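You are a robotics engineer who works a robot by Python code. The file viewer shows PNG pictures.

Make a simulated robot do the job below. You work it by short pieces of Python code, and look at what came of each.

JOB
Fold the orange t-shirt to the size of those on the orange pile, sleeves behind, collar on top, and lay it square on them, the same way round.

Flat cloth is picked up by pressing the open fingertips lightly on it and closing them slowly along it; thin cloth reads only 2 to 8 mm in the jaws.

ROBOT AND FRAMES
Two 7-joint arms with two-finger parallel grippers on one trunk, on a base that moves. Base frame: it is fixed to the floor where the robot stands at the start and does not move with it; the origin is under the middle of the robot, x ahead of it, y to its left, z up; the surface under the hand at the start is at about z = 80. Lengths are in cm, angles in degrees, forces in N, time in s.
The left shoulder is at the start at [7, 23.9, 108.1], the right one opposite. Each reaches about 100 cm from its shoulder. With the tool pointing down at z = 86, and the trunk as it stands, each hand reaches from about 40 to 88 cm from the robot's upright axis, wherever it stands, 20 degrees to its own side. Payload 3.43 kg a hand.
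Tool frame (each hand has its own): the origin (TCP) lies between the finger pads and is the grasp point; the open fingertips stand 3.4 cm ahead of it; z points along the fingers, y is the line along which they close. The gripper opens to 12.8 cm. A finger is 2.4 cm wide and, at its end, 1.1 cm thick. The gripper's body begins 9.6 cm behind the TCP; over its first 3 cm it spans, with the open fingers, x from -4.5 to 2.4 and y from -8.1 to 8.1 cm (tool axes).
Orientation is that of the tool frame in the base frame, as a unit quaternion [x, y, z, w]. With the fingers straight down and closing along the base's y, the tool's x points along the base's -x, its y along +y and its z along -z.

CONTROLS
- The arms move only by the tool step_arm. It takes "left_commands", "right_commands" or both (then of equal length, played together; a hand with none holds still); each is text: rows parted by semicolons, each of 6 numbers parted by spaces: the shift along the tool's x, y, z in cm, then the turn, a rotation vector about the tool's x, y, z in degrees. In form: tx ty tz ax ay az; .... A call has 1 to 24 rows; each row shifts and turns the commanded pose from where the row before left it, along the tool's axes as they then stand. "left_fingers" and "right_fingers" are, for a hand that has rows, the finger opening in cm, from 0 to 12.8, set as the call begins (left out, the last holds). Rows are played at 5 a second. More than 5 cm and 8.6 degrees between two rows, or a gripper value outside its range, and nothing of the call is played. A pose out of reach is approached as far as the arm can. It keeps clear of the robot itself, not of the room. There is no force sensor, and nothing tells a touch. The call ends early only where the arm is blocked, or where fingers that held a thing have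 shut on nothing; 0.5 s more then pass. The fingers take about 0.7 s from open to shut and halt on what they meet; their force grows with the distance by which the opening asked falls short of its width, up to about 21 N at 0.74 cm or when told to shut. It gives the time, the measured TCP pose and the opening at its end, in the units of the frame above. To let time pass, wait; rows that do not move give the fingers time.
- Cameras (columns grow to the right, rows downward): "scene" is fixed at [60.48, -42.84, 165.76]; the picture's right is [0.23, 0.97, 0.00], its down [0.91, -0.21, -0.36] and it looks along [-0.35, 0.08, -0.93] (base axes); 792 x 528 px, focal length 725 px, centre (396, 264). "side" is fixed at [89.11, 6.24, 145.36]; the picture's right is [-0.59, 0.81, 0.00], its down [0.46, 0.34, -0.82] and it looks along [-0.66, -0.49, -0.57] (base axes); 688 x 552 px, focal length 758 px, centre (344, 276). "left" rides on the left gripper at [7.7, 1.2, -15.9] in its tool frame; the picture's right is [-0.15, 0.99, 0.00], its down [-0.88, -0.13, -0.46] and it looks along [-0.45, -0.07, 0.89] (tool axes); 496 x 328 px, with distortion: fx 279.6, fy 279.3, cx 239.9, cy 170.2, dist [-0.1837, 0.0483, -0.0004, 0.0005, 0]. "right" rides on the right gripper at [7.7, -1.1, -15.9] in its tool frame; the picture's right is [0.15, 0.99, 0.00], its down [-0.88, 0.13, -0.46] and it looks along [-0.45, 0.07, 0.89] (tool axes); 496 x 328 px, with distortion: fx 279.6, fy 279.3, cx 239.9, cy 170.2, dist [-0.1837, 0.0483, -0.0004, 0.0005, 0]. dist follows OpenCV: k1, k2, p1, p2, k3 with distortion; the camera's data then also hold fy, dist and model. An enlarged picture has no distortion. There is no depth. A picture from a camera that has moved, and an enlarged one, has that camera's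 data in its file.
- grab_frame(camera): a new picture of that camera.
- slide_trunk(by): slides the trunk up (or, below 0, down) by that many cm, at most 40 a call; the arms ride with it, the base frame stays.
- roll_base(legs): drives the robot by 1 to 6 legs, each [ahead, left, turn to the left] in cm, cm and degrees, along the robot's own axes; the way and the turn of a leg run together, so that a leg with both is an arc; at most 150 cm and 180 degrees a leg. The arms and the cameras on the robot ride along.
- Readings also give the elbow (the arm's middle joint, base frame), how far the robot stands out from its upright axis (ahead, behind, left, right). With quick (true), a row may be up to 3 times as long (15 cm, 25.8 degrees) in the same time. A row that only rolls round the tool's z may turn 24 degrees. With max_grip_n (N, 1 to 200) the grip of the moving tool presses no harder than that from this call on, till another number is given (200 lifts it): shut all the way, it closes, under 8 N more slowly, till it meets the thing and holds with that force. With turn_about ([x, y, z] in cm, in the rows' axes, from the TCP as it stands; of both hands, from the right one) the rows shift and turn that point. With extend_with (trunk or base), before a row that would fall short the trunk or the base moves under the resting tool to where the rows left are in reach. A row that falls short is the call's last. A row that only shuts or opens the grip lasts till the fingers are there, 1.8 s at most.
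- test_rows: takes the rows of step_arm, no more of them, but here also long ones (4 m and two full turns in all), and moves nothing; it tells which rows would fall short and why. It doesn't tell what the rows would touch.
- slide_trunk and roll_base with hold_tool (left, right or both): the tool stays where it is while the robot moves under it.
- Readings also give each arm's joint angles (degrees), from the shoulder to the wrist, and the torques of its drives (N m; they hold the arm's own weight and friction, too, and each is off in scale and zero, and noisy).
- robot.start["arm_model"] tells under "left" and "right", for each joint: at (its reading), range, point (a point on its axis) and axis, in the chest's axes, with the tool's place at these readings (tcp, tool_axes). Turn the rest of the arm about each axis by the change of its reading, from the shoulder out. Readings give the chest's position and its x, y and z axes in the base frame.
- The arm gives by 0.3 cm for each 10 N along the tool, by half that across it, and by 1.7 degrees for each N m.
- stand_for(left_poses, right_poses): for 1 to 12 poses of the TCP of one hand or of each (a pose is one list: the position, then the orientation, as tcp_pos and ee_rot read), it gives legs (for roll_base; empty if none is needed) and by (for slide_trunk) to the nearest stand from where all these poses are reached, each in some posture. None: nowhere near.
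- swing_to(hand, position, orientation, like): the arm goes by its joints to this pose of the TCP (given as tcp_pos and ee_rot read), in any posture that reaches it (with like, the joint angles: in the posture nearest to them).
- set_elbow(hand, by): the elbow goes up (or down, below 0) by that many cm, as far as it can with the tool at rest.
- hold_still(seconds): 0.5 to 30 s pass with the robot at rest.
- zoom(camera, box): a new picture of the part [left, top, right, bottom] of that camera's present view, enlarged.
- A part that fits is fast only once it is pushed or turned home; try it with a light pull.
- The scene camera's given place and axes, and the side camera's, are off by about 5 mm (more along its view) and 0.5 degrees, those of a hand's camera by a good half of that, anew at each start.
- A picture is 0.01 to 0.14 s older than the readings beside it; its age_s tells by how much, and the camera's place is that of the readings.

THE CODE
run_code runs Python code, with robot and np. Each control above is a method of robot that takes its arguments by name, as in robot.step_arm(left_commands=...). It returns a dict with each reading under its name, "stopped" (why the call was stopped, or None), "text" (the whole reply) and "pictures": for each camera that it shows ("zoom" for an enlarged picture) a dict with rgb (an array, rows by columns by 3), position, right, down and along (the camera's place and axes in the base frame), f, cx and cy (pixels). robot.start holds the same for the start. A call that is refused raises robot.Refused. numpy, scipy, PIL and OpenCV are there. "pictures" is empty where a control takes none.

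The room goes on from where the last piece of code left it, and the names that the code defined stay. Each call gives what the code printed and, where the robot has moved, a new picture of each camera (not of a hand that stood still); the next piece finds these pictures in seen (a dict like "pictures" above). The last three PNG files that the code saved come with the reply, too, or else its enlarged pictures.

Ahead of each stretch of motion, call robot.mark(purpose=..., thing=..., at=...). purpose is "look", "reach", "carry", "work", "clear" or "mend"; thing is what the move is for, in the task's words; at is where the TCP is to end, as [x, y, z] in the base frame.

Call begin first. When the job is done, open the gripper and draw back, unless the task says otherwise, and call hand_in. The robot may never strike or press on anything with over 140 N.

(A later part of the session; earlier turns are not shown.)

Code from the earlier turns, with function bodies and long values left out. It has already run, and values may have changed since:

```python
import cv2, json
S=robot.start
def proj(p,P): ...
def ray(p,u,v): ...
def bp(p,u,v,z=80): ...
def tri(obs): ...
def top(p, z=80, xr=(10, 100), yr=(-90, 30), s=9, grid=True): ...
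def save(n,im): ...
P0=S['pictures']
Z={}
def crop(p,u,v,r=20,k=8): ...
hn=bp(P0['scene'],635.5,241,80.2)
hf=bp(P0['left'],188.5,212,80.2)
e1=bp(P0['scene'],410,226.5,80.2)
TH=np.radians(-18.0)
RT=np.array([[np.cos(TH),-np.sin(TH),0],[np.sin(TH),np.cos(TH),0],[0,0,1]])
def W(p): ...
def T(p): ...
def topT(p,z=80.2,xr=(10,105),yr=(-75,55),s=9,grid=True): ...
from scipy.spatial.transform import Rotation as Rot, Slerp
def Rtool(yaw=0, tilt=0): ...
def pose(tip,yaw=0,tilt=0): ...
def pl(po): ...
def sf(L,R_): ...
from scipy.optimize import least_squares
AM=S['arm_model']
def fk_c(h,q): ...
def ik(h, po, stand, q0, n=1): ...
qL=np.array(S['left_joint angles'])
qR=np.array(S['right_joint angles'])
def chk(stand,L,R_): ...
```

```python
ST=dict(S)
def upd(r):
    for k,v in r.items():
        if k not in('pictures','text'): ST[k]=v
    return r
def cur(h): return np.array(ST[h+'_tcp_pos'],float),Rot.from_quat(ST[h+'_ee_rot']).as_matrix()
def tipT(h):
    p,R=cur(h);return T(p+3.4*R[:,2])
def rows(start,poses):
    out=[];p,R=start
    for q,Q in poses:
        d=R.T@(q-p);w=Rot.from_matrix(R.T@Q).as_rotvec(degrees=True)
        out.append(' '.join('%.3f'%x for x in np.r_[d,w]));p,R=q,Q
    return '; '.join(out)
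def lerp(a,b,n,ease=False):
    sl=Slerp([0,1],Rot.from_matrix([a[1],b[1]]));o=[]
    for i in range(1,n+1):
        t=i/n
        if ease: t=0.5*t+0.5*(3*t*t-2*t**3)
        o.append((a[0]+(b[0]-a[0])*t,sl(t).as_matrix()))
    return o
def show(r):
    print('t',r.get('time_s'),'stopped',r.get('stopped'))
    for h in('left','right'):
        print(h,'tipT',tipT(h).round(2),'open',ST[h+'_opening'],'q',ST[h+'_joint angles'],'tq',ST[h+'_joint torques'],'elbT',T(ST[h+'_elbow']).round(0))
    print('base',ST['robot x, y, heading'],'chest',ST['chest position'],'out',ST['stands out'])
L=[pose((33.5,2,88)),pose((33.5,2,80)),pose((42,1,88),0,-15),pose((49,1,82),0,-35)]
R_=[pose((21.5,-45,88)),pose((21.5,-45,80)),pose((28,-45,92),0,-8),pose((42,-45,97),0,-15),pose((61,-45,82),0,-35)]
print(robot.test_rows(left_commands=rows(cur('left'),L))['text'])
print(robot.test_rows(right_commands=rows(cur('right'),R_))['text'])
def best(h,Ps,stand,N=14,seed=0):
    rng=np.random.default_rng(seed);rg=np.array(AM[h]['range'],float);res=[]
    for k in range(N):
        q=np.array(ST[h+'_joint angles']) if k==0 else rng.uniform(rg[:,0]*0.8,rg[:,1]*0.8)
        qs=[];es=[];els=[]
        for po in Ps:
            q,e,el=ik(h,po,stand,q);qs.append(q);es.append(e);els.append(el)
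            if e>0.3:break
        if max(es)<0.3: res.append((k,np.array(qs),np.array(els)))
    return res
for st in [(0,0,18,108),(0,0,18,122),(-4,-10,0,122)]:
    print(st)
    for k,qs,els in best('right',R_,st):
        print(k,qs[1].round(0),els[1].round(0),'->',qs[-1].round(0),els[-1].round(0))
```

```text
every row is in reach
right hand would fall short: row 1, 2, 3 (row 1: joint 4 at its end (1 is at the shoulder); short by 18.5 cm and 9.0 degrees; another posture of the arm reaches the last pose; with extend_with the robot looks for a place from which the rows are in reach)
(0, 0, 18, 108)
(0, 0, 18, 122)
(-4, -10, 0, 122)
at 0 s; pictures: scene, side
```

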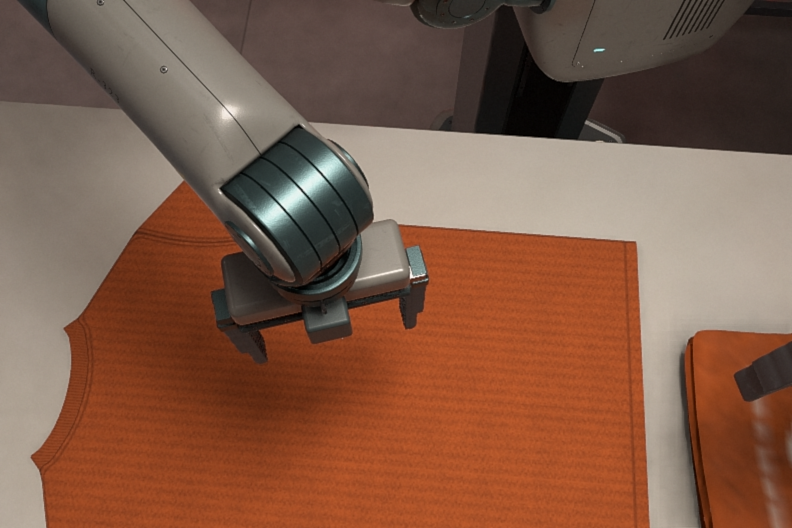

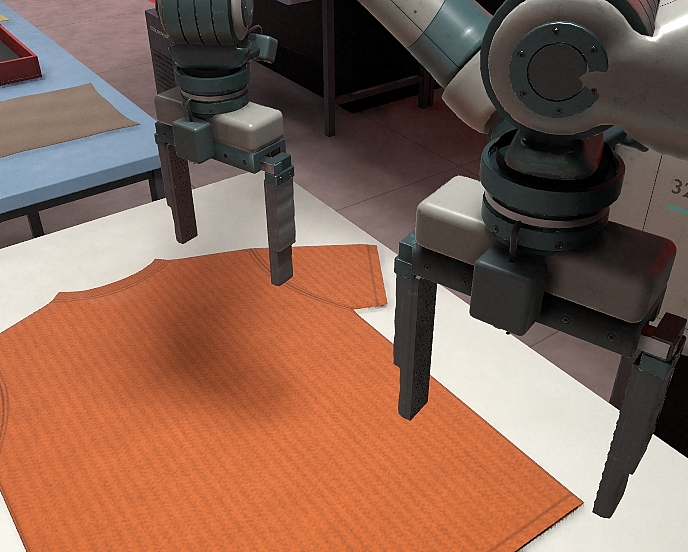

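```python
import time
_AM={h:(np.array([np.array(a)/np.linalg.norm(a) for a in AM[h]['axis']]),np.array(AM[h]['point']),np.array(AM[h]['at']),np.array(AM[h]['tcp']),np.array(AM[h]['tool_axes']).T) for h in AM}
def fkj(h,q):
    A,Pn,at,tcp,Ta=_AM[h];R=np.eye(3);t=np.zeros(3);pts=np.zeros((7,3));ax=np.zeros((7,3))
    Rs=Rot.from_rotvec(A*np.radians(q-at)[:,None]).as_matrix()
    for i in range(7):
        pts[i]=R@Pn[i]+t;ax[i]=R@A[i];t=R@(Pn[i]-Rs[i]@Pn[i])+t;R=R@Rs[i]
    p=R@tcp+t
    J=np.vstack([np.cross(ax,p-pts).T,ax.T*30])
    return p,R@Ta,pts,J
RG=np.array(AM['left']['range'],float)
def ik(h,po,stand,q0,it=60,center=0.3):
    Rc=RT@Rot.from_euler('z',stand[2],degrees=True).as_matrix(); pc=W([stand[0]+0.5,stand[1],stand[3]])
    p=Rc.T@(po[0]-pc);R=Rc.T@po[1];q=np.array(q0,float);lo=RG[:,0]+1;hi=RG[:,1]-1
    mid=RG.mean(1);hw=(RG[:,1]-RG[:,0])/2
    for k in range(it):
        a,b,pts,J=fkj(h,q);e=np.r_[p-a,Rot.from_matrix(R@b.T).as_rotvec()*30]
        n=np.linalg.norm(e)
        if n>10:e=e*10/n
        w=np.ones(7)
        for _ in range(2):
            Jw=J*w;Ji=Jw.T@np.linalg.inv(Jw@Jw.T+1.0*np.eye(6))
            g=-((q-mid)/hw)**7*center*(k<it-10)
            dq=(Ji@e+(np.eye(7)-Ji@Jw)@(g*w))*w
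            bad=((q+np.degrees(dq)>hi)|(q+np.degrees(dq)<lo))
            if not bad.any():break
            w[bad]=0.05
        q=np.clip(q+np.degrees(dq),lo,hi)
    a,b,pts,J=fkj(h,q);e=np.r_[p-a,Rot.from_matrix(R@b.T).as_rotvec()*30]
    return q,np.linalg.norm(e),T(pc+Rc@pts[3])
def marg(q): return np.minimum(q-RG[:,0],RG[:,1]-q).min()
seedR=np.array([90,45,100,125,90,-80,90.]);seedL=np.array(ST['left_joint angles'])
def ev(h,Ps,st,q):
    o=[]
    for po in Ps:
        q,e,el=ik(h,po,st,q,it=40);o.append((q,e,el))
    return o
t0=time.time()
Rn=[pose((21.5,-45,80)),pose((21.5,-45,86)),pose((28,-45,92),0,-8),pose((42,-45,97),0,-15),pose((61,-45,82),0,-35)]
out=[]
for a0 in(-16,-12,-8,-4):
  for b0 in(-30,-20,-10,0):
    for cz in(108,120,132,142):
        o=ev('right',Rn,(a0,b0,0,cz),seedR)
        if max(x[1] for x in o)<0.3: print(a0,b0,cz,'marg %.0f'%min(marg(x[0]) for x in o),o[0][0].round(0),o[0][2].round(0),o[-1][0].round(0))
print(time.time()-t0)
```

```text
2.5754752159118652
at 0 s; pictures: none, as the robot has not moved
```

```python
for st in [(-16,-20,0,108),(-12,-20,0,120),(-8,-20,0,130),(-4,-20,0,140),(-8,0,0,120)]:
    print(st)
    for x in ev('right',Rn,st,seedR): print('  ',x[0].round(0),round(x[1],2),x[2].round(0))
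print(fkj('right',seedR)[:2]);print(fkj('left',seedL)[2])
```

```text
(-16, -20, 0, 108)
   [150.   6. 146. 143. 163.   1.   3.] 25.21 [ 14. -50. 144.]
   [162.   7. 146. 143. 163. -10.   0.] 23.27 [  7. -51. 147.]
   [166.   6. 146. 139. 163. -32.  -0.] 26.85 [  4. -50. 149.]
   [147. -11. 146.  91. 163. -81. -11.] 35.93 [ 16. -37. 142.]
   [  96.   -5.  146.   12.  163. -114.   -6.] 32.12 [ 34. -42. 110.]
(-12, -20, 0, 120)
   [110. -22. 146. 143. 124.  49.  58.] 6.71 [ 34. -29. 131.]
   [122. -22. 146. 143. 110.  44.  66.] 7.89 [ 31. -29. 139.]
   [132. -22. 146. 135.  71.  43. 105.] 6.04 [ 27. -29. 145.]
   [128. -22. 146. 101.  43.  63. 141.] 2.89 [ 29. -29. 143.]
   [ 79.  -4.  87.  12.  90. 109. 171.] 4.98 [ 37. -44. 112.]
(-8, -20, 0, 130)
   [ 90. -22. 146. 143. 143.  60.  48.] 7.11 [ 40. -29. 127.]
   [ 99. -22. 146. 143. 135.  56.  49.] 7.55 [ 39. -29. 134.]
   [116. -22. 146. 138. 100.  42.  81.] 6.41 [ 37. -29. 145.]
   [119. -22. 146. 108.  54.  52. 131.] 4.31 [ 36. -29. 148.]
   [ 71.  -5.  88.  12.  90. 102. 171.] 3.89 [ 40. -44. 117.]
(-4, -20, 0, 140)
   [ 90.   1. 146. 143. -14. -53. 171.] 30.23 [ 46. -46. 137.]
   [ 96.   3. 146. 143. -17. -51. 171.] 27.86 [ 46. -47. 142.]
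   [117.   5. 146. 143. -10. -22. 171.] 29.38 [ 42. -49. 157.]
   [108. -22. 146. 111.  70.  44. 119.] 5.01 [ 42. -29. 150.]
   [ 64.  -5.  89.  13.  90.  94. 171.] 3.94 [ 42. -44. 121.]
(-8, 0, 0, 120)
   [125.  28. 146. 140. -33. -22. 171.] 2.52 [ 31. -45. 140.]
   [139.  28. 146. 143. -21. -11. 158.] 0.03 [ 25. -45. 147.]
   [120. -10. 125. 130.  72.  48.  78.] 0.0 [ 37. -19. 140.]
   [112. -16. 116. 101.  56.  73. 109.] 0.0 [ 39. -15. 135.]
   [ 79.   9.  98.  13.  73. 106. 156.] 4.05 [ 40. -34. 112.]
(array([ -4.51137718, -68.55327169,  16.75734783]), array([[-0.18012766, -0.9388254 , -0.2935332 ],
       [ 0.97883964, -0.14160185, -0.14778821],
       [ 0.09718241, -0.31394285,  0.94446588]]))
[[ 6.65000000e+00  1.65300000e+01  3.00000000e-02]
 [ 6.64999780e+00  2.41400000e+01  1.00000004e-02]
 [ 1.76732095e+01  2.57610924e+01  6.41673570e+00]
 [ 4.37785218e+01  2.63100085e+01  2.15283425e+01]
 [ 4.90385622e+01  1.67726736e+01  2.43521553e+01]
 [ 5.44241762e+01 -5.31472454e+00  2.69801021e+01]
 [ 5.44560137e+01 -5.33130166e+00  2.14801011e+01]]
at 0 s; pictures: none, as the robot has not moved
```

```python
seedR=np.array([80,45,-85,125,90,-80,70.])
for hd in (0,18):
 for a0 in(-20,-16,-12,-8,-4,0):
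  for b0 in(-30,-20,-10,0):
    for cz in(108,120,132,142):
        o=ev('right',Rn,(a0,b0,hd,cz),seedR)
        if max(x[1] for x in o)<0.3: print(hd,a0,b0,cz,'marg %.0f'%min(marg(x[0]) for x in o),o[0][0].round(0),o[0][2].round(0),o[-1][0].round(0))
```

```text
18 -4 -30 142 marg 1 [ 21.  51. -92. 133.  20. -82. 107.] [ 30. -77. 115.] [ 59.  19. -87.  17.  97. -94.  14.]
18 -4 -20 142 marg 1 [ 16.  66. -91. 133.  16. -68. 103.] [ 27. -75. 122.] [ 57.  27. -84.  19.  94. -95.   7.]
18 -4 0 132 marg 3 [  21.  101. -102.  134.   17.  -35.   92.] [ 21. -62. 136.] [  61.   46.  -83.   26.   91. -102.   -4.]
18 0 -10 142 marg 3 [  6.  77. -93. 131.   5. -53. 106.] [ 28. -69. 130.] [ 52.  43. -80.  39.  92. -93.  10.]
18 0 0 142 marg 8 [  5.  86. -96. 122.  -2. -36. 110.] [ 27. -61. 136.] [ 53.  38. -82.  10.  93. -93. -13.]
at 0 s; pictures: none, as the robot has not moved
```

```python
for st in [(-16,-20,0,108),(-12,-20,0,120),(-8,-20,0,130),(-4,-20,0,140),(-8,0,0,120),(0,0,18,130)]:
    print(st)
    for x in ev('right',Rn,st,seedR): print('  ',x[0].round(0),round(x[1],2),x[2].round(0))
p=fkj('right',seedR)[2];print(np.linalg.norm(p[3]-p[1]),np.linalg.norm(p[5]-p[3]))
for e in (2,20,60,120,135,144):
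    q=seedR.copy();q[3]=e;p=fkj('right',q)[2];print(e,np.linalg.norm(p[5]-p[1]))
```

```text
(-16, -20, 0, 108)
   [ 93.  58. -96. 143.  88. -87.  86.] 1.37 [ 17. -78. 109.]
   [105.  58. -97. 143. 100. -87.  85.] 0.98 [ 16. -78. 114.]
   [ 114.   52. -102.  125.  114.  -90.   71.] 0.0 [ 18. -76. 119.]
   [ 116.   38. -108.   88.  121.  -99.   48.] 0.0 [ 24. -68. 123.]
   [  97.    7. -146.   24.  148. -105.    7.] 7.58 [ 34. -47. 111.]
(-12, -20, 0, 120)
   [ 68.  58. -96. 143.  64. -86.  89.] 2.51 [ 19. -78. 111.]
   [ 78.  59. -93. 143.  77. -88.  89.] 4.73 [ 19. -79. 115.]
   [ 95.  56. -98. 134.  97. -86.  78.] 0.0 [ 22. -77. 122.]
   [ 103.   44. -104.  101.  110.  -92.   56.] 0.0 [ 28. -71. 127.]
   [  80.   16.  -91.   34.   98. -112.   19.] 7.3 [ 37. -53. 113.]
(-8, -20, 0, 130)
   [ 49.  57. -96. 142.  44. -84.  89.] 0.0 [ 18. -78. 113.]
   [ 55.  59. -93. 143.  54. -88.  90.] 4.11 [ 20. -79. 116.]
   [ 75.  57. -96. 138.  79. -85.  82.] 0.0 [ 25. -78. 123.]
   [  89.   47. -100.  109.   99.  -87.   61.] 0.0 [ 31. -73. 129.]
   [  72.    8.  -92.   16.   94. -102.    8.] 3.9 [ 40. -46. 117.]
(-4, -20, 0, 140)
   [ 32.  55. -95. 132.  30. -77.  86.] 0.0 [ 18. -77. 117.]
   [ 35.  57. -91. 141.  34. -84.  87.] 0.0 [ 18. -78. 119.]
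   [ 55.  56. -92. 136.  62. -84.  82.] 0.0 [ 25. -78. 125.]
   [ 74.  48. -96. 112.  87. -84.  64.] 0.0 [ 33. -74. 131.]
   [ 64.   9. -91.  18.  92. -94.   9.] 4.02 [ 42. -47. 121.]
(-8, 0, 0, 120)
   [ 57.  94. -88. 140.  67. -69.  50.] 0.0 [ -1. -67. 120.]
   [ 57.  98. -76. 143.  77. -75.  47.] 0.04 [ -3. -67. 122.]
   [ 68.  86. -70. 130.  94. -96.  45.] 0.0 [  5. -66. 119.]
   [ 104.   65. -105.  101.  104.  -99.   35.] 0.0 [ 19. -61. 125.]
   [  81.   20. -115.   12.  110. -106.  -10.] 4.03 [ 40. -35. 112.]
(0, 0, 18, 130)
   [  18.  103. -106.  138.    4.  -36.  101.] 0.0 [ 24. -62. 136.]
   [  9. 112. -98. 143.   5. -32. 101.] 1.31 [ 24. -60. 143.]
   [-11. 124. -65. 142.  52. -21.  73.] 0.0 [ 31. -54. 151.]
   [ -5. 119. -39. 123. 109. -52.  30.] 0.0 [ 30. -56. 149.]
   [-65. 115.  28.  66. 115. -72.  21.] 22.39 [ 44. -51. 136.]
42.96034839328393 33.81072537110362
2 76.59173168759749
20 76.47675650861831
60 69.65504142718247
120 44.60895732314599
135 36.303566873421474
144 31.092695997070056
at 0 s; pictures: none, as the robot has not moved
```

```python
def rep(name,h,Ps,st,q):
    o=ev(h,Ps,st,q)
    print(name,h,st,'err',[round(x[1],1) for x in o],'marg',[int(marg(x[0])) for x in o],'elz',[int(x[2][2]) for x in o]);return o
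N1R=[pose((24,-45,90)),pose((21.8,-45,80)),pose((23.5,-45,86)),pose((30,-45,93),0,-8),pose((42,-45,96),0,-15)]
N1L=[pose((34,2,90)),pose((33.7,2,80)),pose((36,2,85)),pose((42,1,87),0,-15)]
for st in[(-18,-18,0,118),(-18,-12,0,118),(-20,-18,0,108),(-16,-10,0,120)]:
    rep('n1','right',N1R,st,seedR);rep('n1','left',N1L,st,seedL)
N2R=[pose((42,-45,96),0,-15),pose((61,-45,82),0,-35),pose((64,-45,90),0,-25),pose((90,-45,87),0,15),pose((91.5,-45,80),0,15),pose((70,-45,96),0,22),pose((52,-45,82),0,35),pose((49,-45,89),0,25)]
N2L=[pose((42,1,87),0,-15),pose((50,1,82),0,-35),pose((53,1,90),0,-25),pose((79,2,87),0,0),pose((79.7,2,80),0,0),pose((70,1,87),0,22),pose((63,1,82),0,35),pose((60,1,89),0,25)]
for st in[(4,-12,0,118),(4,-6,0,118),(4,-6,0,108),(4,-12,0,125),(6,-8,0,125)]:
    rep('n2','right',N2R,st,seedR);rep('n2','left',N2L,st,seedL)
```

```text
n1 right (-18, -18, 0, 118) err [np.float64(0.0), np.float64(0.0), np.float64(0.0), np.float64(0.0), np.float64(0.0)] marg [6, 6, 6, 24, 21] elz [119, 112, 116, 122, 125]
n1 left (-18, -18, 0, 118) err [np.float64(0.0), np.float64(0.0), np.float64(0.0), np.float64(0.0)] marg [24, 26, 29, 26] elz [121, 113, 117, 119]
n1 right (-18, -12, 0, 118) err [np.float64(0.0), np.float64(0.0), np.float64(0.0), np.float64(0.0), np.float64(0.0)] marg [8, 7, 8, 24, 19] elz [118, 113, 116, 121, 125]
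n1 left (-18, -12, 0, 118) err [np.float64(0.0), np.float64(0.0), np.float64(0.0), np.float64(0.0)] marg [26, 28, 31, 27] elz [122, 114, 117, 119]
n1 right (-20, -18, 0, 108) err [np.float64(0.0), np.float64(0.0), np.float64(0.0), np.float64(0.0), np.float64(0.0)] marg [12, 6, 9, 22, 14] elz [116, 110, 114, 119, 121]
n1 left (-20, -18, 0, 108) err [np.float64(0.0), np.float64(0.0), np.float64(0.0), np.float64(0.0)] marg [29, 28, 30, 21] elz [118, 111, 114, 116]
n1 right (-16, -10, 0, 120) err [np.float64(0.0), np.float64(0.0), np.float64(0.0), np.float64(0.0), np.float64(0.0)] marg [6, 7, 6, 22, 20] elz [118, 114, 116, 121, 125]
n1 left (-16, -10, 0, 120) err [np.float64(0.0), np.float64(0.0), np.float64(0.0), np.float64(0.0)] marg [24, 26, 28, 29] elz [123, 114, 118, 119]
n2 right (4, -12, 0, 118) err [np.float64(0.0), np.float64(0.0), np.float64(0.0), np.float64(0.0), np.float64(0.0), np.float64(0.0), np.float64(1.7), np.float64(3.9)] marg [14, 14, 16, 43, 33, 33, 1, 1] elz [122, 115, 121, 115, 110, 119, 110, 113]
n2 left (4, -12, 0, 118) err [np.float64(0.0), np.float64(0.0), np.float64(0.0), np.float64(0.0), np.float64(0.0), np.float64(0.0), np.float64(0.0), np.float64(0.0)] marg [15, 25, 26, 32, 33, 35, 16, 14] elz [118, 113, 120, 117, 113, 118, 112, 119]
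n2 right (4, -6, 0, 118) err [np.float64(0.0), np.float64(0.0), np.float64(0.0), np.float64(0.0), np.float64(0.0), np.float64(0.0), np.float64(0.0), np.float64(1.0)] marg [15, 13, 15, 41, 25, 36, 2, 1] elz [121, 115, 121, 115, 110, 118, 113, 116]
n2 left (4, -6, 0, 118) err [np.float64(0.0), np.float64(0.0), np.float64(0.0), np.float64(0.0), np.float64(0.0), np.float64(0.0), np.float64(0.0), np.float64(0.0)] marg [18, 27, 28, 32, 33, 38, 20, 18] elz [119, 113, 120, 117, 112, 118, 114, 121]
n2 right (4, -6, 0, 108) err [np.float64(0.0), np.float64(0.0), np.float64(0.0), np.float64(0.0), np.float64(0.0), np.float64(0.0), np.float64(2.3), np.float64(0.8)] marg [9, 8, 9, 36, 33, 30, 1, 1] elz [117, 112, 117, 111, 106, 114, 107, 108]
n2 left (4, -6, 0, 108) err [np.float64(0.0), np.float64(0.0), np.float64(0.0), np.float64(0.0), np.float64(0.0), np.float64(0.0), np.float64(0.0), np.float64(0.0)] marg [18, 24, 24, 27, 30, 36, 16, 18] elz [117, 111, 118, 114, 109, 116, 113, 120]
n2 right (4, -12, 0, 125) err [np.float64(0.0), np.float64(0.0), np.float64(0.0), np.float64(0.0), np.float64(0.0), np.float64(0.0), np.float64(0.0), np.float64(1.7)] marg [13, 17, 19, 42, 20, 33, 5, 1] elz [125, 117, 123, 118, 113, 121, 113, 117]
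n2 left (4, -12, 0, 125) err [np.float64(0.0), np.float64(0.0), np.float64(0.0), np.float64(0.0), np.float64(0.0), np.float64(0.0), np.float64(0.0), np.float64(0.0)] marg [17, 27, 28, 35, 30, 37, 12, 16] elz [119, 115, 122, 120, 115, 120, 114, 120]
n2 right (6, -8, 0, 125) err [np.float64(0.0), np.float64(0.0), np.float64(0.0), np.float64(0.0), np.float64(0.0), np.float64(0.0), np.float64(0.0), np.float64(2.0)] marg [12, 17, 19, 48, 32, 31, 5, 1] elz [124, 117, 123, 118, 113, 121, 116, 120]
n2 left (6, -8, 0, 125) err [np.float64(0.0), np.float64(0.0), np.float64(0.0), np.float64(0.0), np.float64(0.0), np.float64(0.0), np.float64(0.0), np.float64(0.0)] marg [16, 29, 30, 36, 36, 36, 13, 15] elz [119, 114, 122, 120, 115, 120, 115, 121]
at 0 s; pictures: none, as the robot has not moved
```

```python
def mark(purpose,thing,tip): robot.mark(purpose=purpose,thing=thing,at=[float(x) for x in W(np.array(tip,float)+[0,0,3.4])])
def standT():
    x,y,h=ST['robot x, y, heading'];a=T([x,y,0]);return (a[0],a[1],h+18,ST['chest position'][2])
mark('reach','near sleeve and hem corner of the orange t-shirt',(22,-45,88))
r=upd(robot.roll_base(legs=[[-22.0,-7.5,-17.9]]));show(r);print(standT())
```

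```text
t 2.2 stopped None
left tipT [ 34.74 -16.47 107.77] open 12.81 q [120.0, 7.2, -91.2, 82.1, -60.8, 96.5, -103.8] tq [22.69, 1.93, 9.08, -4.66, -0.18, 0.08, 0.06] elbT [ 24.  15. 130.]
right tipT [ 20.73 -54.75 100.55] open 12.81 q [-1.1, 125.2, 8.7, 121.5, 124.2, -77.6, 30.7] tq [9.35, 18.31, 8.55, -5.49, 0.12, 0.04, 0.22] elbT [ -9. -70. 133.]
base [-22.76, -4.26, -17.7] chest [-22.65, -4.42, 108.1] out [60.0, 30.0, 32.0, 68.0]
(np.float64(-20.32963391484042), np.float64(-11.084727551391158), 0.3000000000000007, 108.1)
at 2 s; pictures: scene, right, left, side
```

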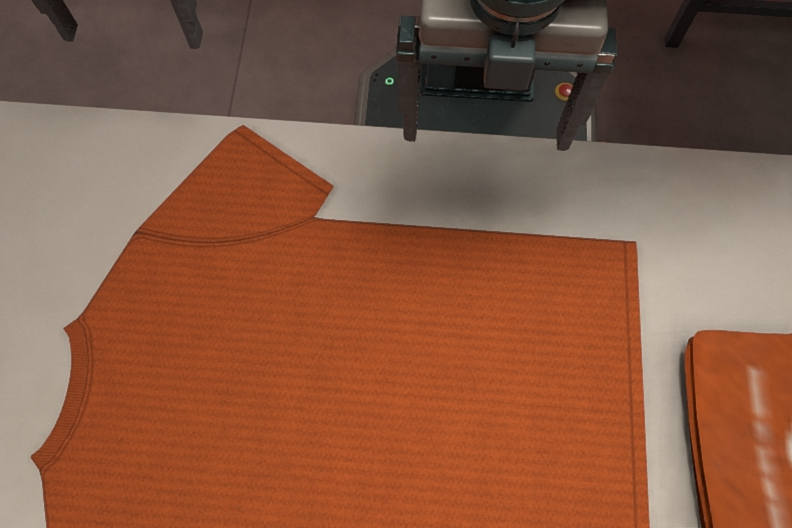

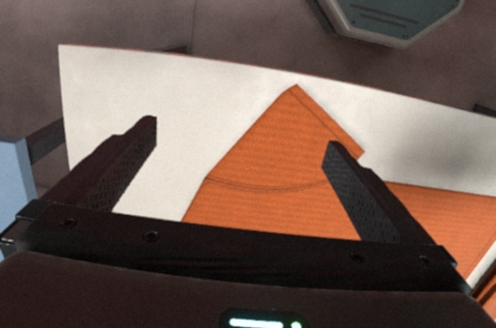

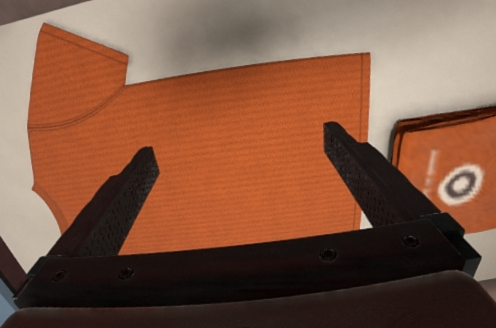

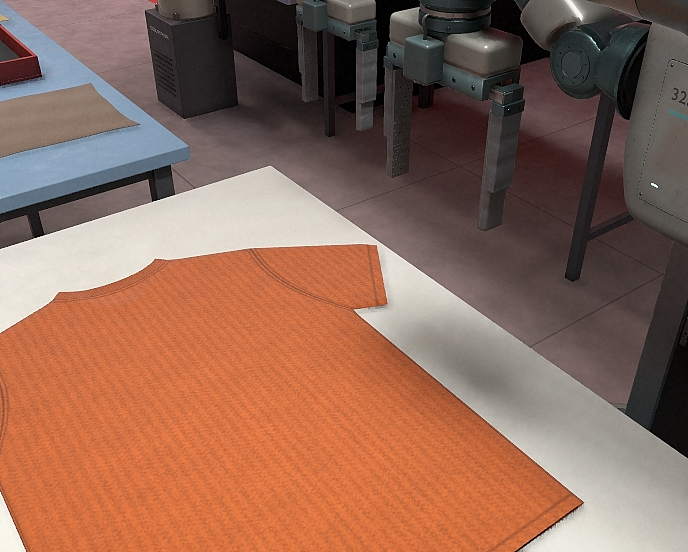

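```python
P1=dict(seen)
pts=[('scene',243,125.5),('side',377,245),('right',297,84.5),('left',44,23),
('scene',333,186.5),('side',387,304),('right',365,152),('left',128.5,56),
('scene',314.5,216.5),('side',354,309),('left',125,85),('left',370,53),('left',32.5,187.5),('right',58.5,44),('side',271,166),('side',486,228)]
ims=[crop(P1[c],u,v) for c,u,v in pts]
save('a.png',np.vstack([np.hstack(ims[i:i+4]) for i in (0,4,8,12)]))
```

```text
at 2 s; pictures: a.png
```

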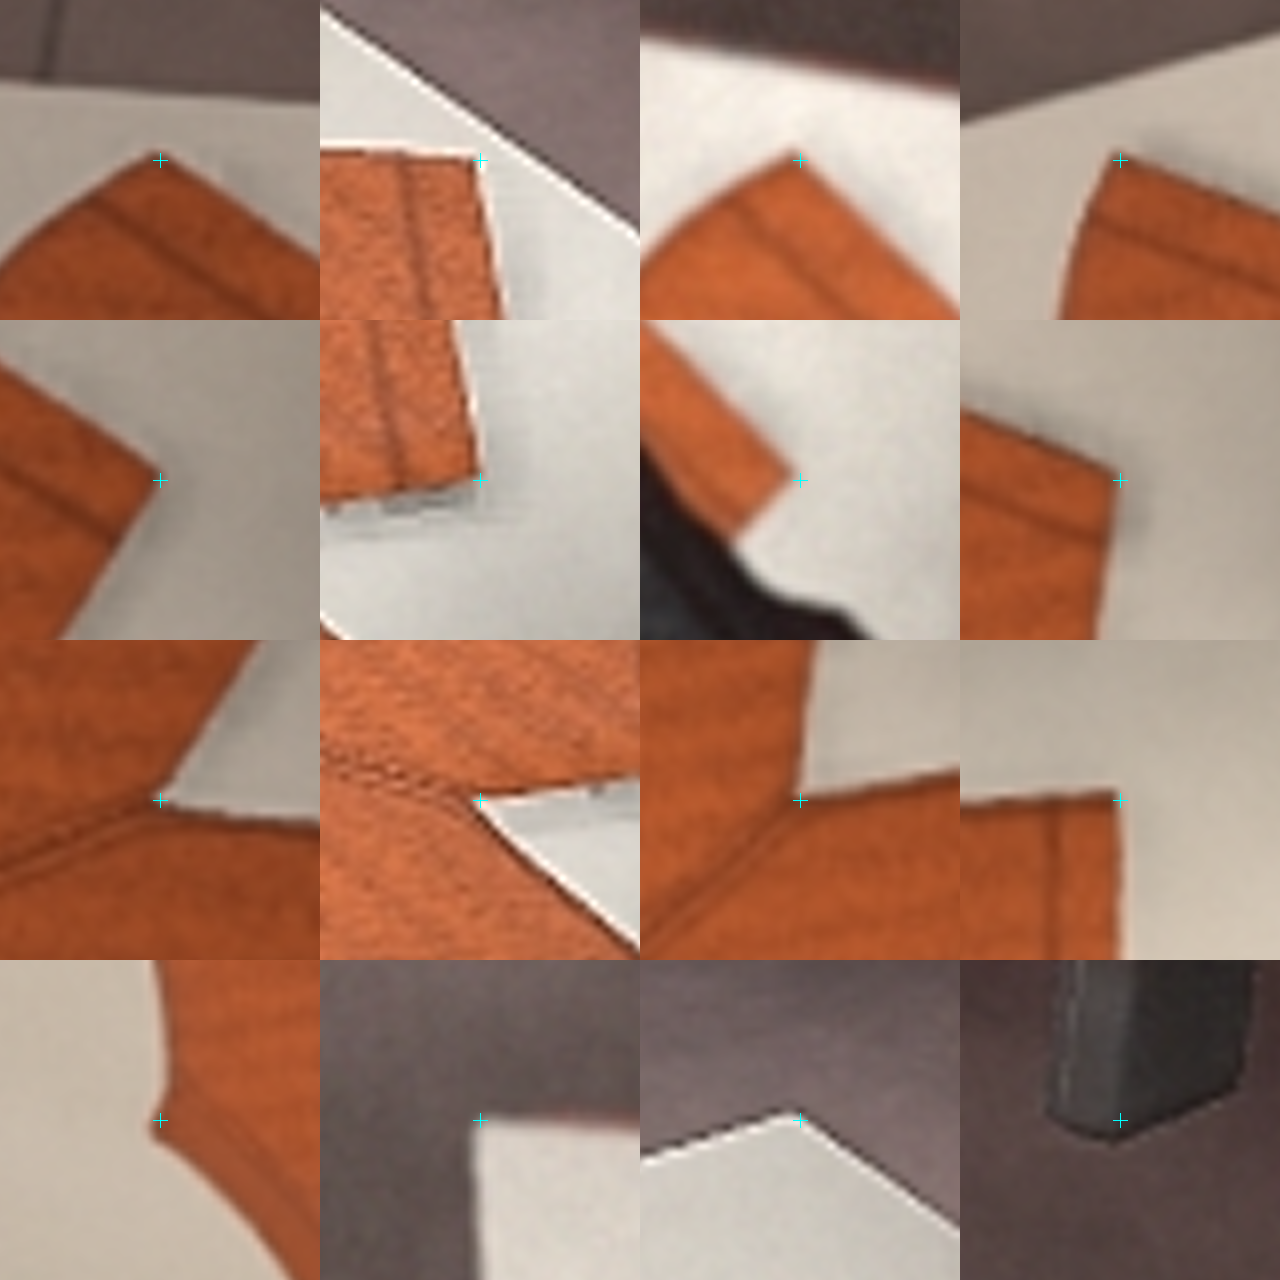

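```python
OBS={'cuffT':[(P1,'scene',242.6,124.2),(P1,'side',376.5,244.8),(P1,'right',296.1,83.2),(P1,'left',43.5,21.8)],
'cuffL':[(P1,'scene',333.1,186.2),(P1,'side',387,303.7),(P1,'right',364.4,151),(P1,'left',128.3,55.4)],
'pit':[(P1,'scene',314.3,216.8),(P1,'side',353.7,309),(P1,'left',124.6,85)],
'hemN':[(P1,'scene',635.5,241.1),(P1,'side',583.5,502.2),(P0,'right',494,80.6),(P1,'left',369.8,51.8)],
'colN':[(P1,'scene',62.8,327.9),(P1,'side',154.2,258.5),(P1,'left',31.2,189.3)],
'colF':[(P1,'scene',30,455.7),(P1,'side',58.6,291.3),(P0,'right',2.6,66.4)],
'tab':[(P1,'right',57.3,43.3),(P1,'side',270,164.7)]}
CAMS=['scene','side','left','right']
def adj(p,c):
    B=np.array([p['right'],p['down'],p['along']]).T;q=dict(p)
    q['position']=np.asarray(p['position'])+B@c[:3];B2=B@Rot.from_rotvec(np.radians(c[3:])).as_matrix()
    q['right'],q['down'],q['along']=B2.T;return q
def bundle(OBS,extra=None):
    names=list(OBS);X0=np.array([tri([(P[c],u+.5,v+.5) for P,c,u,v in OBS[n]])[0] for n in names])
    def f(x):
        C=x[:24].reshape(4,6);X=x[24:].reshape(-1,3);r=[]
        for i,n in enumerate(names):
            for P,c,u,v in OBS[n]: r+=list((proj(adj(P[c],C[CAMS.index(c)]),X[i])-[u+.5,v+.5])/0.5)
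        for j in range(4):
            s=1 if j<2 else 0.55
            r+=list(C[j]/(np.array([.35,.35,.6,.35,.35,.35])*s))
        d=dict(zip(names,X))
        r+=[(d['colN'][2]-d['colF'][2])/0.1,(d['cuffT'][2]-d['cuffL'][2])/0.15,(d['hemN'][2]-d['pit'][2])/0.15,(d['hemN'][2]-d['tab'][2]-0.3)/0.2,(d['colN'][2]-d['hemN'][2]-0.1)/0.2]
        if extra:
            for P,c,u,v,Xk in extra: r+=list((proj(adj(P[c],C[CAMS.index(c)]),Xk)-[u+.5,v+.5])/1.0)
        return np.array(r)
    s=least_squares(f,np.r_[np.zeros(24),X0.ravel()]);cov=np.linalg.inv(s.jac.T@s.jac)
    X=s.x[24:].reshape(-1,3)
    for i,n in enumerate(names): print(n,T(X0[i]).round(2),T(X[i]).round(2),np.sqrt(np.diag(cov))[24+3*i:27+3*i].round(2))
    print(s.x[:24].reshape(4,6).round(2),s.cost)
    return dict(zip(CAMS,s.x[:24].reshape(4,6)))
CAL=bundle(OBS)
```

```text
cuffT [ 18.58 -47.09  79.99] [ 18.56 -47.01  79.96] [0.18 0.17 0.24]
cuffL [ 27.07 -33.63  80.15] [ 27.08 -33.57  80.06] [0.17 0.16 0.24]
pit [ 31.71 -35.73  79.93] [ 31.66 -35.54  79.97] [0.18 0.17 0.26]
hemN [31.87  5.73 80.16] [31.86  5.88 79.94] [0.17 0.17 0.25]
colN [ 49.08 -64.9   79.61] [ 49.01 -64.46  79.9 ] [0.2  0.25 0.27]
colF [ 64.33 -64.68  79.6 ] [ 64.24 -64.46  79.93] [0.2  0.28 0.28]
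tab [ 17.1  -81.87  79.74] [ 17.11 -82.2   79.6 ] [0.2  0.27 0.29]
[[ 0.18  0.06  0.28  0.11  0.11  0.28]
 [-0.1  -0.09 -0.11 -0.08 -0.02  0.12]
 [ 0.09 -0.16 -0.07  0.1   0.06 -0.18]
 [-0.13  0.1  -0.03 -0.03 -0.23  0.1 ]] 7.850392982183516
at 2 s; pictures: none, as the robot has not moved
```

```python
def cal(p,c): return adj(p,CAL[c])
R_=[pose((22.3,-45.5,84)),pose((22.3,-45.5,79.7)),pose((24,-45,86)),pose((30,-45,93),0,-8),pose((42,-45,96),0,-15),pose((20,-48,96),0,-15),pose((39,-48,82),0,-35),pose((69,-48,80),0,18),pose((30,-48,82),0,30)]
print(robot.test_rows(right_commands=rows(cur('right'),R_))['text'])
st=standT()
q,e,el=ik('right',pose((22.3,-45.5,87)),st,seedR);print(q.round(0),e,el)
q0=np.array(ST['right_joint angles'])
for t in np.linspace(0,1,9):
    p,R,pts,_=fkj('right',q0+(q-q0)*t);print((p+[st[0],st[1],108]).round(0),R[:,2].round(2),(pts[3]+[st[0],st[1],108]).round(0))
```

```text
right hand would fall short: row 7, 8, 9 (row 7: joint 1, 2 at its end (1 is at the shoulder); short by 3.0 cm and 2.0 degrees; another posture of the arm reaches the last pose; with extend_with the robot looks for a place from which the rows are in reach)
[106.  70. -98. 133.  99. -92.  63.] 2.1125767047653938e-14 [  4.07688081 -73.95174636 112.59982761]
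[ 20. -55. 104.] [ 0.  0. -1.] [-10. -70. 133.]
[ 17. -58. 102.] [ 0.03  0.07 -1.  ] [-15. -73. 129.]
[ 15. -60.  99.] [ 0.04  0.14 -0.99] [-17. -75. 123.]
[ 15. -59.  95.] [ 0.03  0.22 -0.98] [-17. -77. 117.]
[ 16. -56.  92.] [ 0.02  0.27 -0.96] [-15. -78. 112.]
[ 17. -53.  90.] [-0.01  0.28 -0.96] [-11. -78. 109.]
[ 19. -50.  89.] [-0.03  0.24 -0.97] [ -6. -77. 108.]
[ 20. -47.  89.] [-0.03  0.14 -0.99] [ -1. -76. 109.]
[ 22. -46.  90.] [ 0. -0. -1.] [  3. -74. 112.]
at 2 s; pictures: scene, side
```

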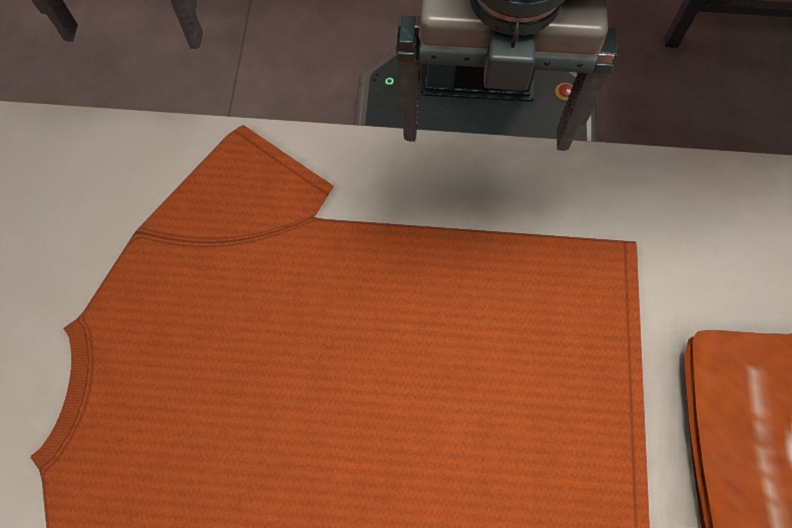

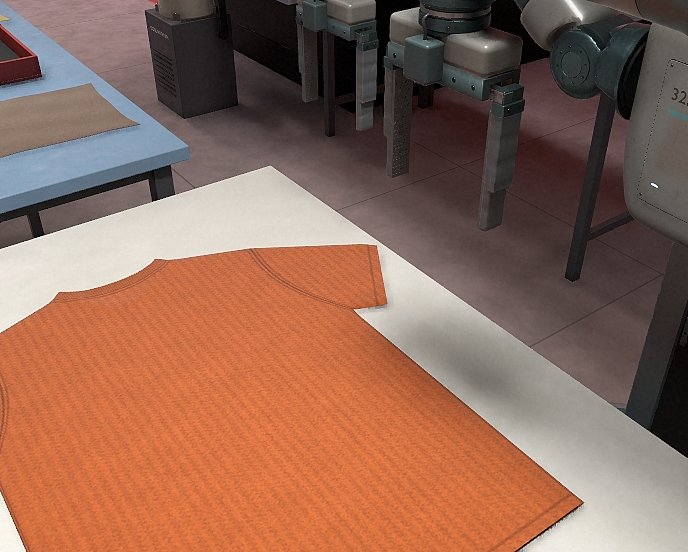

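```python
mark('reach','near sleeve cuff of the orange t-shirt',(22.3,-45.5,89))
po=pose((22.3,-45.5,89))
r=upd(robot.swing_to(hand='right',position=pl(po)[:3],orientation=pl(po)[3:],like=[106,70,-98,133,99,-92,63]));show(r)
CMD={}
def go(L=None,R=None,lf=None,rf=None,test=False,frm=None,**kw):
    a={}
    for h,Ps,f in(('left',L,lf),('right',R,rf)):
        if Ps is None: continue
        a[h+'_commands']=rows(CMD.get(h) or cur(h),Ps)
        if f is not None and not test: a[h+'_fingers']=f
    if test:
        r=robot.test_rows(**a);print(r['text']);return r
    r=upd(robot.step_arm(**a,**kw))
    for h,Ps in(('left',L),('right',R)):
        if Ps is not None: CMD[h]=Ps[-1] if not r['stopped'] else None
    show(r);return r
def now(h): return CMD.get(h) or cur(h)
if not r['stopped']:
    mark('reach','hem corner and near sleeve cuff of the orange t-shirt',(33.5,2.1,81.5))
    from scipy.interpolate import CubicSpline
    l0=tipT('left')
    def bez(pts,n,ease=True):
        from math import comb
        pts=np.array(pts,float);m=len(pts)-1;ts=np.linspace(0,1,400)
        C=sum(comb(m,i)*(ts**i*(1-ts)**(m-i))[:,None]*pts[i] for i in range(m+1))
        s=np.r_[0,np.cumsum(np.linalg.norm(np.diff(C[:,:3],axis=0),axis=1)+0.3*np.linalg.norm(np.diff(C[:,3:],axis=0),axis=1)+1e-9)];s/=s[-1]
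        t=np.arange(1,n+1)/n
        if ease:t=0.6*t+0.4*(3*t*t-2*t**3)
        return np.array([np.interp(t,s,C[:,k]) for k in range(C.shape[1])]).T
    def PS(A): return [pose(a[:3],a[3],a[4]) for a in A]
    L=PS(bez([[*l0,0,0],[33.5,2.1,94,0,0],[33.5,2.1,81.3,0,0]],10))
    R_=PS(bez([[*tipT('right'),0,0],[22.3,-45.5,81.3,0,0]],10))
    r=go(L,R_,4.5,4.5)
```

```text
t 8.7 stopped None
left tipT [ 34.85 -16.37 107.69] open 12.81 q [120.6, 7.2, -91.8, 82.1, -60.2, 96.0, -104.0] tq [23.34, 1.14, 9.6, -3.96, -0.03, 0.06, 0.08] elbT [ 23.  15. 130.]
right tipT [ 22.29 -45.49  88.97] open 12.81 q [106.2, 69.8, -93.7, 132.8, 101.7, -94.8, 63.5] tq [15.34, -3.99, 9.21, -1.99, 0.13, -0.12, 0.22] elbT [  4. -74. 113.]
base [-22.75, -4.25, -17.7] chest [-22.48, -4.39, 108.03] out [60.0, 30.0, 32.0, 70.0]
t 11.9 stopped None
left tipT [33.47  2.21 81.42] open 4.5 q [101.6, 33.0, -104.5, 113.7, -84.4, 78.9, -101.5] tq [23.86, -2.26, 10.55, -0.83, 0.03, 0.15, 0.05] elbT [ 23.  34. 115.]
right tipT [ 22.26 -45.51  81.34] open 4.53 q [97.2, 70.9, -97.7, 134.4, 90.8, -87.5, 63.6] tq [15.15, -1.07, 8.95, -0.78, 0.05, -0.05, 0.18] elbT [  4. -74. 110.]
base [-22.75, -4.25, -17.7] chest [-22.45, -4.31, 108.1] out [59.0, 30.0, 52.0, 71.0]
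at 12 s; pictures: scene, right, left, side
```

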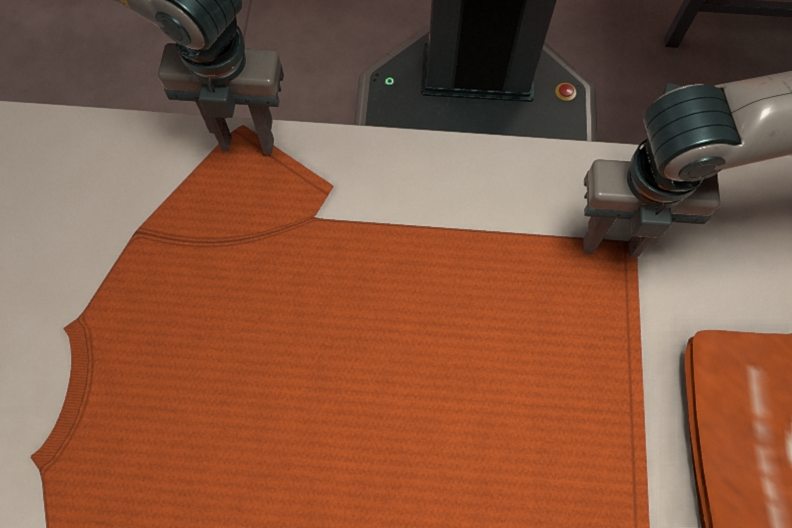

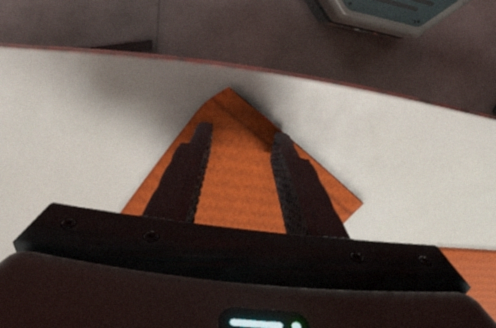

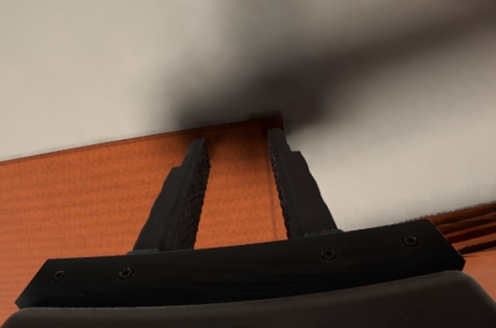

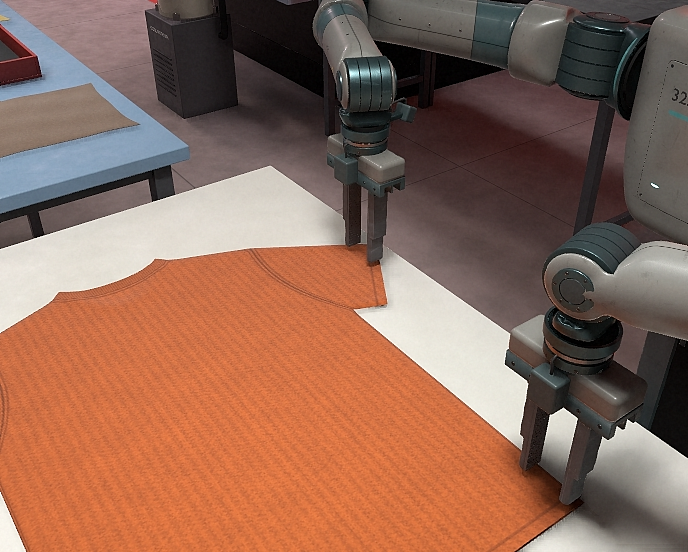

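```python
P2=dict(seen)
def zm(c,u,v,w,h=None):
    h=h or w
    return robot.zoom(camera=c,box=[int(u-w/2),int(v-h/2),int(u+w/2),int(v+h/2)])['pictures']['zoom']
def tipcorners(h):
    p,R=cur(h);o=ST[h+'_opening']/2
    return [p+R@np.array([x,s*y,3.4]) for s in(-1,1) for x,y in((-1.2,o),(1.2,o),(1.2,o+1.1),(-1.2,o+1.1))]
def overlay(p,c,hs):
    im=p['rgb'].copy();q=cal(p,c)
    for h in hs:
        uv=proj(q,np.array(tipcorners(h)))-.5
        for k in(0,4): cv2.polylines(im,[np.round(uv[k:k+4]).astype(np.int32)],True,(0,255,255),1)
    return im
Z['a']=zm('side',552,480,120,96);Z['b']=zm('side',366,250,115,92)
Z['c']=zm('left',240,135,130,86);Z['d']=zm('right',240,120,130,86)
save('a.png',overlay(Z['a'],'side',['left']));save('b.png',overlay(Z['b'],'side',['right']))
save('c.png',cv2.resize(np.vstack([overlay(Z['c'],'left',['left']),overlay(Z['d'],'right',['right'])]),None,fx=1.6,fy=1.6))
```

```text
at 12 s; pictures: a.png, b.png, c.png
```

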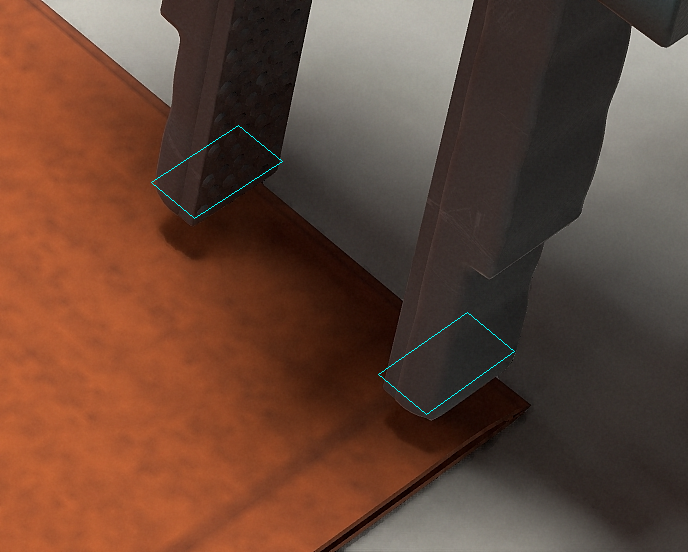

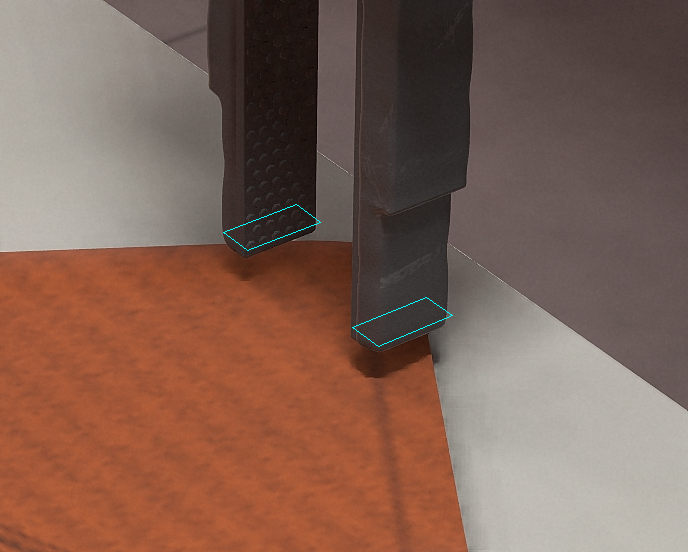

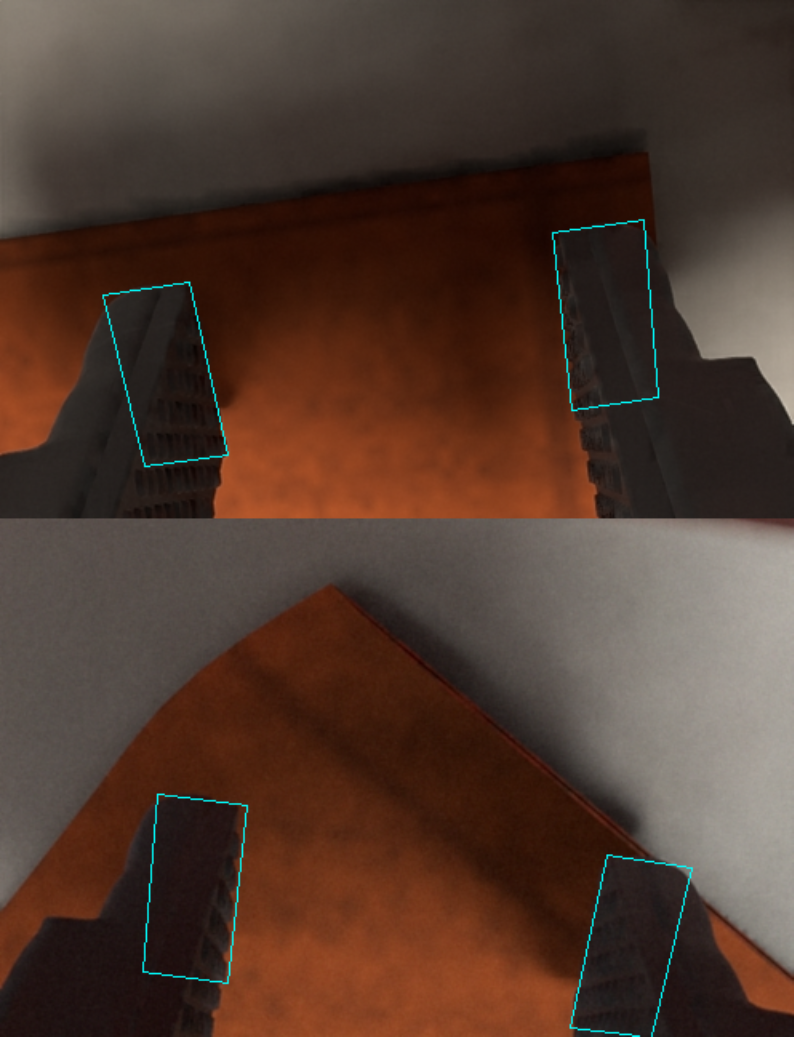

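```python
Za={'side':Z['a'],'left':Z['c'],'right':Z['d']}
OBS['hemN']+=[(Za,'left',648/1.6-.3,152/1.6-.3)]
OBS['cuffT']+=[(Za,'right',333/1.6-.3,(585-518.4)/1.6-.3)]
tc=tipcorners('left');tr=tipcorners('right')
print(proj(cal(Z['a'],'side'),np.array(tc)).round(0))
CAL=bundle(OBS)
# fingertip to shadow: light is nearly overhead
q=cal(Z['a'],'side')
print([T(bp(q,432,452,z)).round(2) for z in(79.8,80.1,80.4)],T(bp(q,432,419,81.42)).round(2))
```

```text
[[195. 219.]
 [282. 161.]
 [239. 126.]
 [152. 182.]
 [379. 375.]
 [467. 313.]
 [514. 352.]
 [426. 415.]]
cuffT [ 18.54 -47.04  79.98] [ 18.54 -47.05  79.97] [0.15 0.16 0.23]
cuffL [ 27.07 -33.63  80.15] [ 27.06 -33.6   80.07] [0.16 0.15 0.23]
pit [ 31.71 -35.73  79.93] [ 31.65 -35.57  79.99] [0.17 0.16 0.24]
hemN [31.92  5.71 80.23] [31.88  5.84 79.96] [0.15 0.13 0.23]
colN [ 49.08 -64.9   79.61] [ 48.98 -64.49  79.93] [0.19 0.25 0.24]
colF [ 64.33 -64.68  79.6 ] [ 64.22 -64.48  79.96] [0.2  0.27 0.25]
tab [ 17.1  -81.87  79.74] [ 17.09 -82.21  79.62] [0.2  0.27 0.27]
[[ 0.17  0.07  0.3   0.13  0.09  0.3 ]
 [-0.12 -0.11 -0.05 -0.07 -0.02  0.14]
 [ 0.08 -0.18 -0.08  0.07  0.03 -0.17]
 [-0.1   0.12 -0.03  0.02 -0.28  0.09]] 8.19541689259793
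[array([34.01,  5.42, 79.8 ]), array([34.24,  5.54, 80.1 ]), array([34.46,  5.67, 80.4 ])] [34.66  5.62 81.42]
at 12 s; pictures: none, as the robot has not moved
```

```python
mark('reach','hem corner and near sleeve cuff of the orange t-shirt',(33.5,2.0,79.9))
r=go([pose((33.5,2.0,z)) for z in(80.6,80.15,79.9)],[pose((22.3,-45.7,z)) for z in(80.6,80.15,79.9)])
Z['a']=zm('side',552,480,120,96);Z['b']=zm('side',366,250,115,92)
save('a.png',overlay(Z['a'],'side',['left']));save('b.png',overlay(Z['b'],'side',['right']))
```

```text
t 12.7 stopped None
left tipT [33.43  2.14 80.25] open 4.5 q [100.4, 32.8, -105.0, 113.7, -85.9, 78.2, -101.1] tq [20.48, -2.24, 8.19, -0.47, 0.07, 0.08, 0.06] elbT [ 24.  34. 114.]
right tipT [ 22.27 -45.69  80.24] open 4.5 q [95.7, 71.1, -98.2, 134.2, 89.1, -86.4, 63.3] tq [11.71, -0.6, 6.93, -0.4, 0.25, 0.02, 0.14] elbT [  4. -74. 109.]
base [-22.75, -4.25, -17.7] chest [-22.53, -4.26, 108.14] out [58.0, 30.0, 52.0, 71.0]
at 13 s; pictures: scene, right, left, side, a.png, b.png
```

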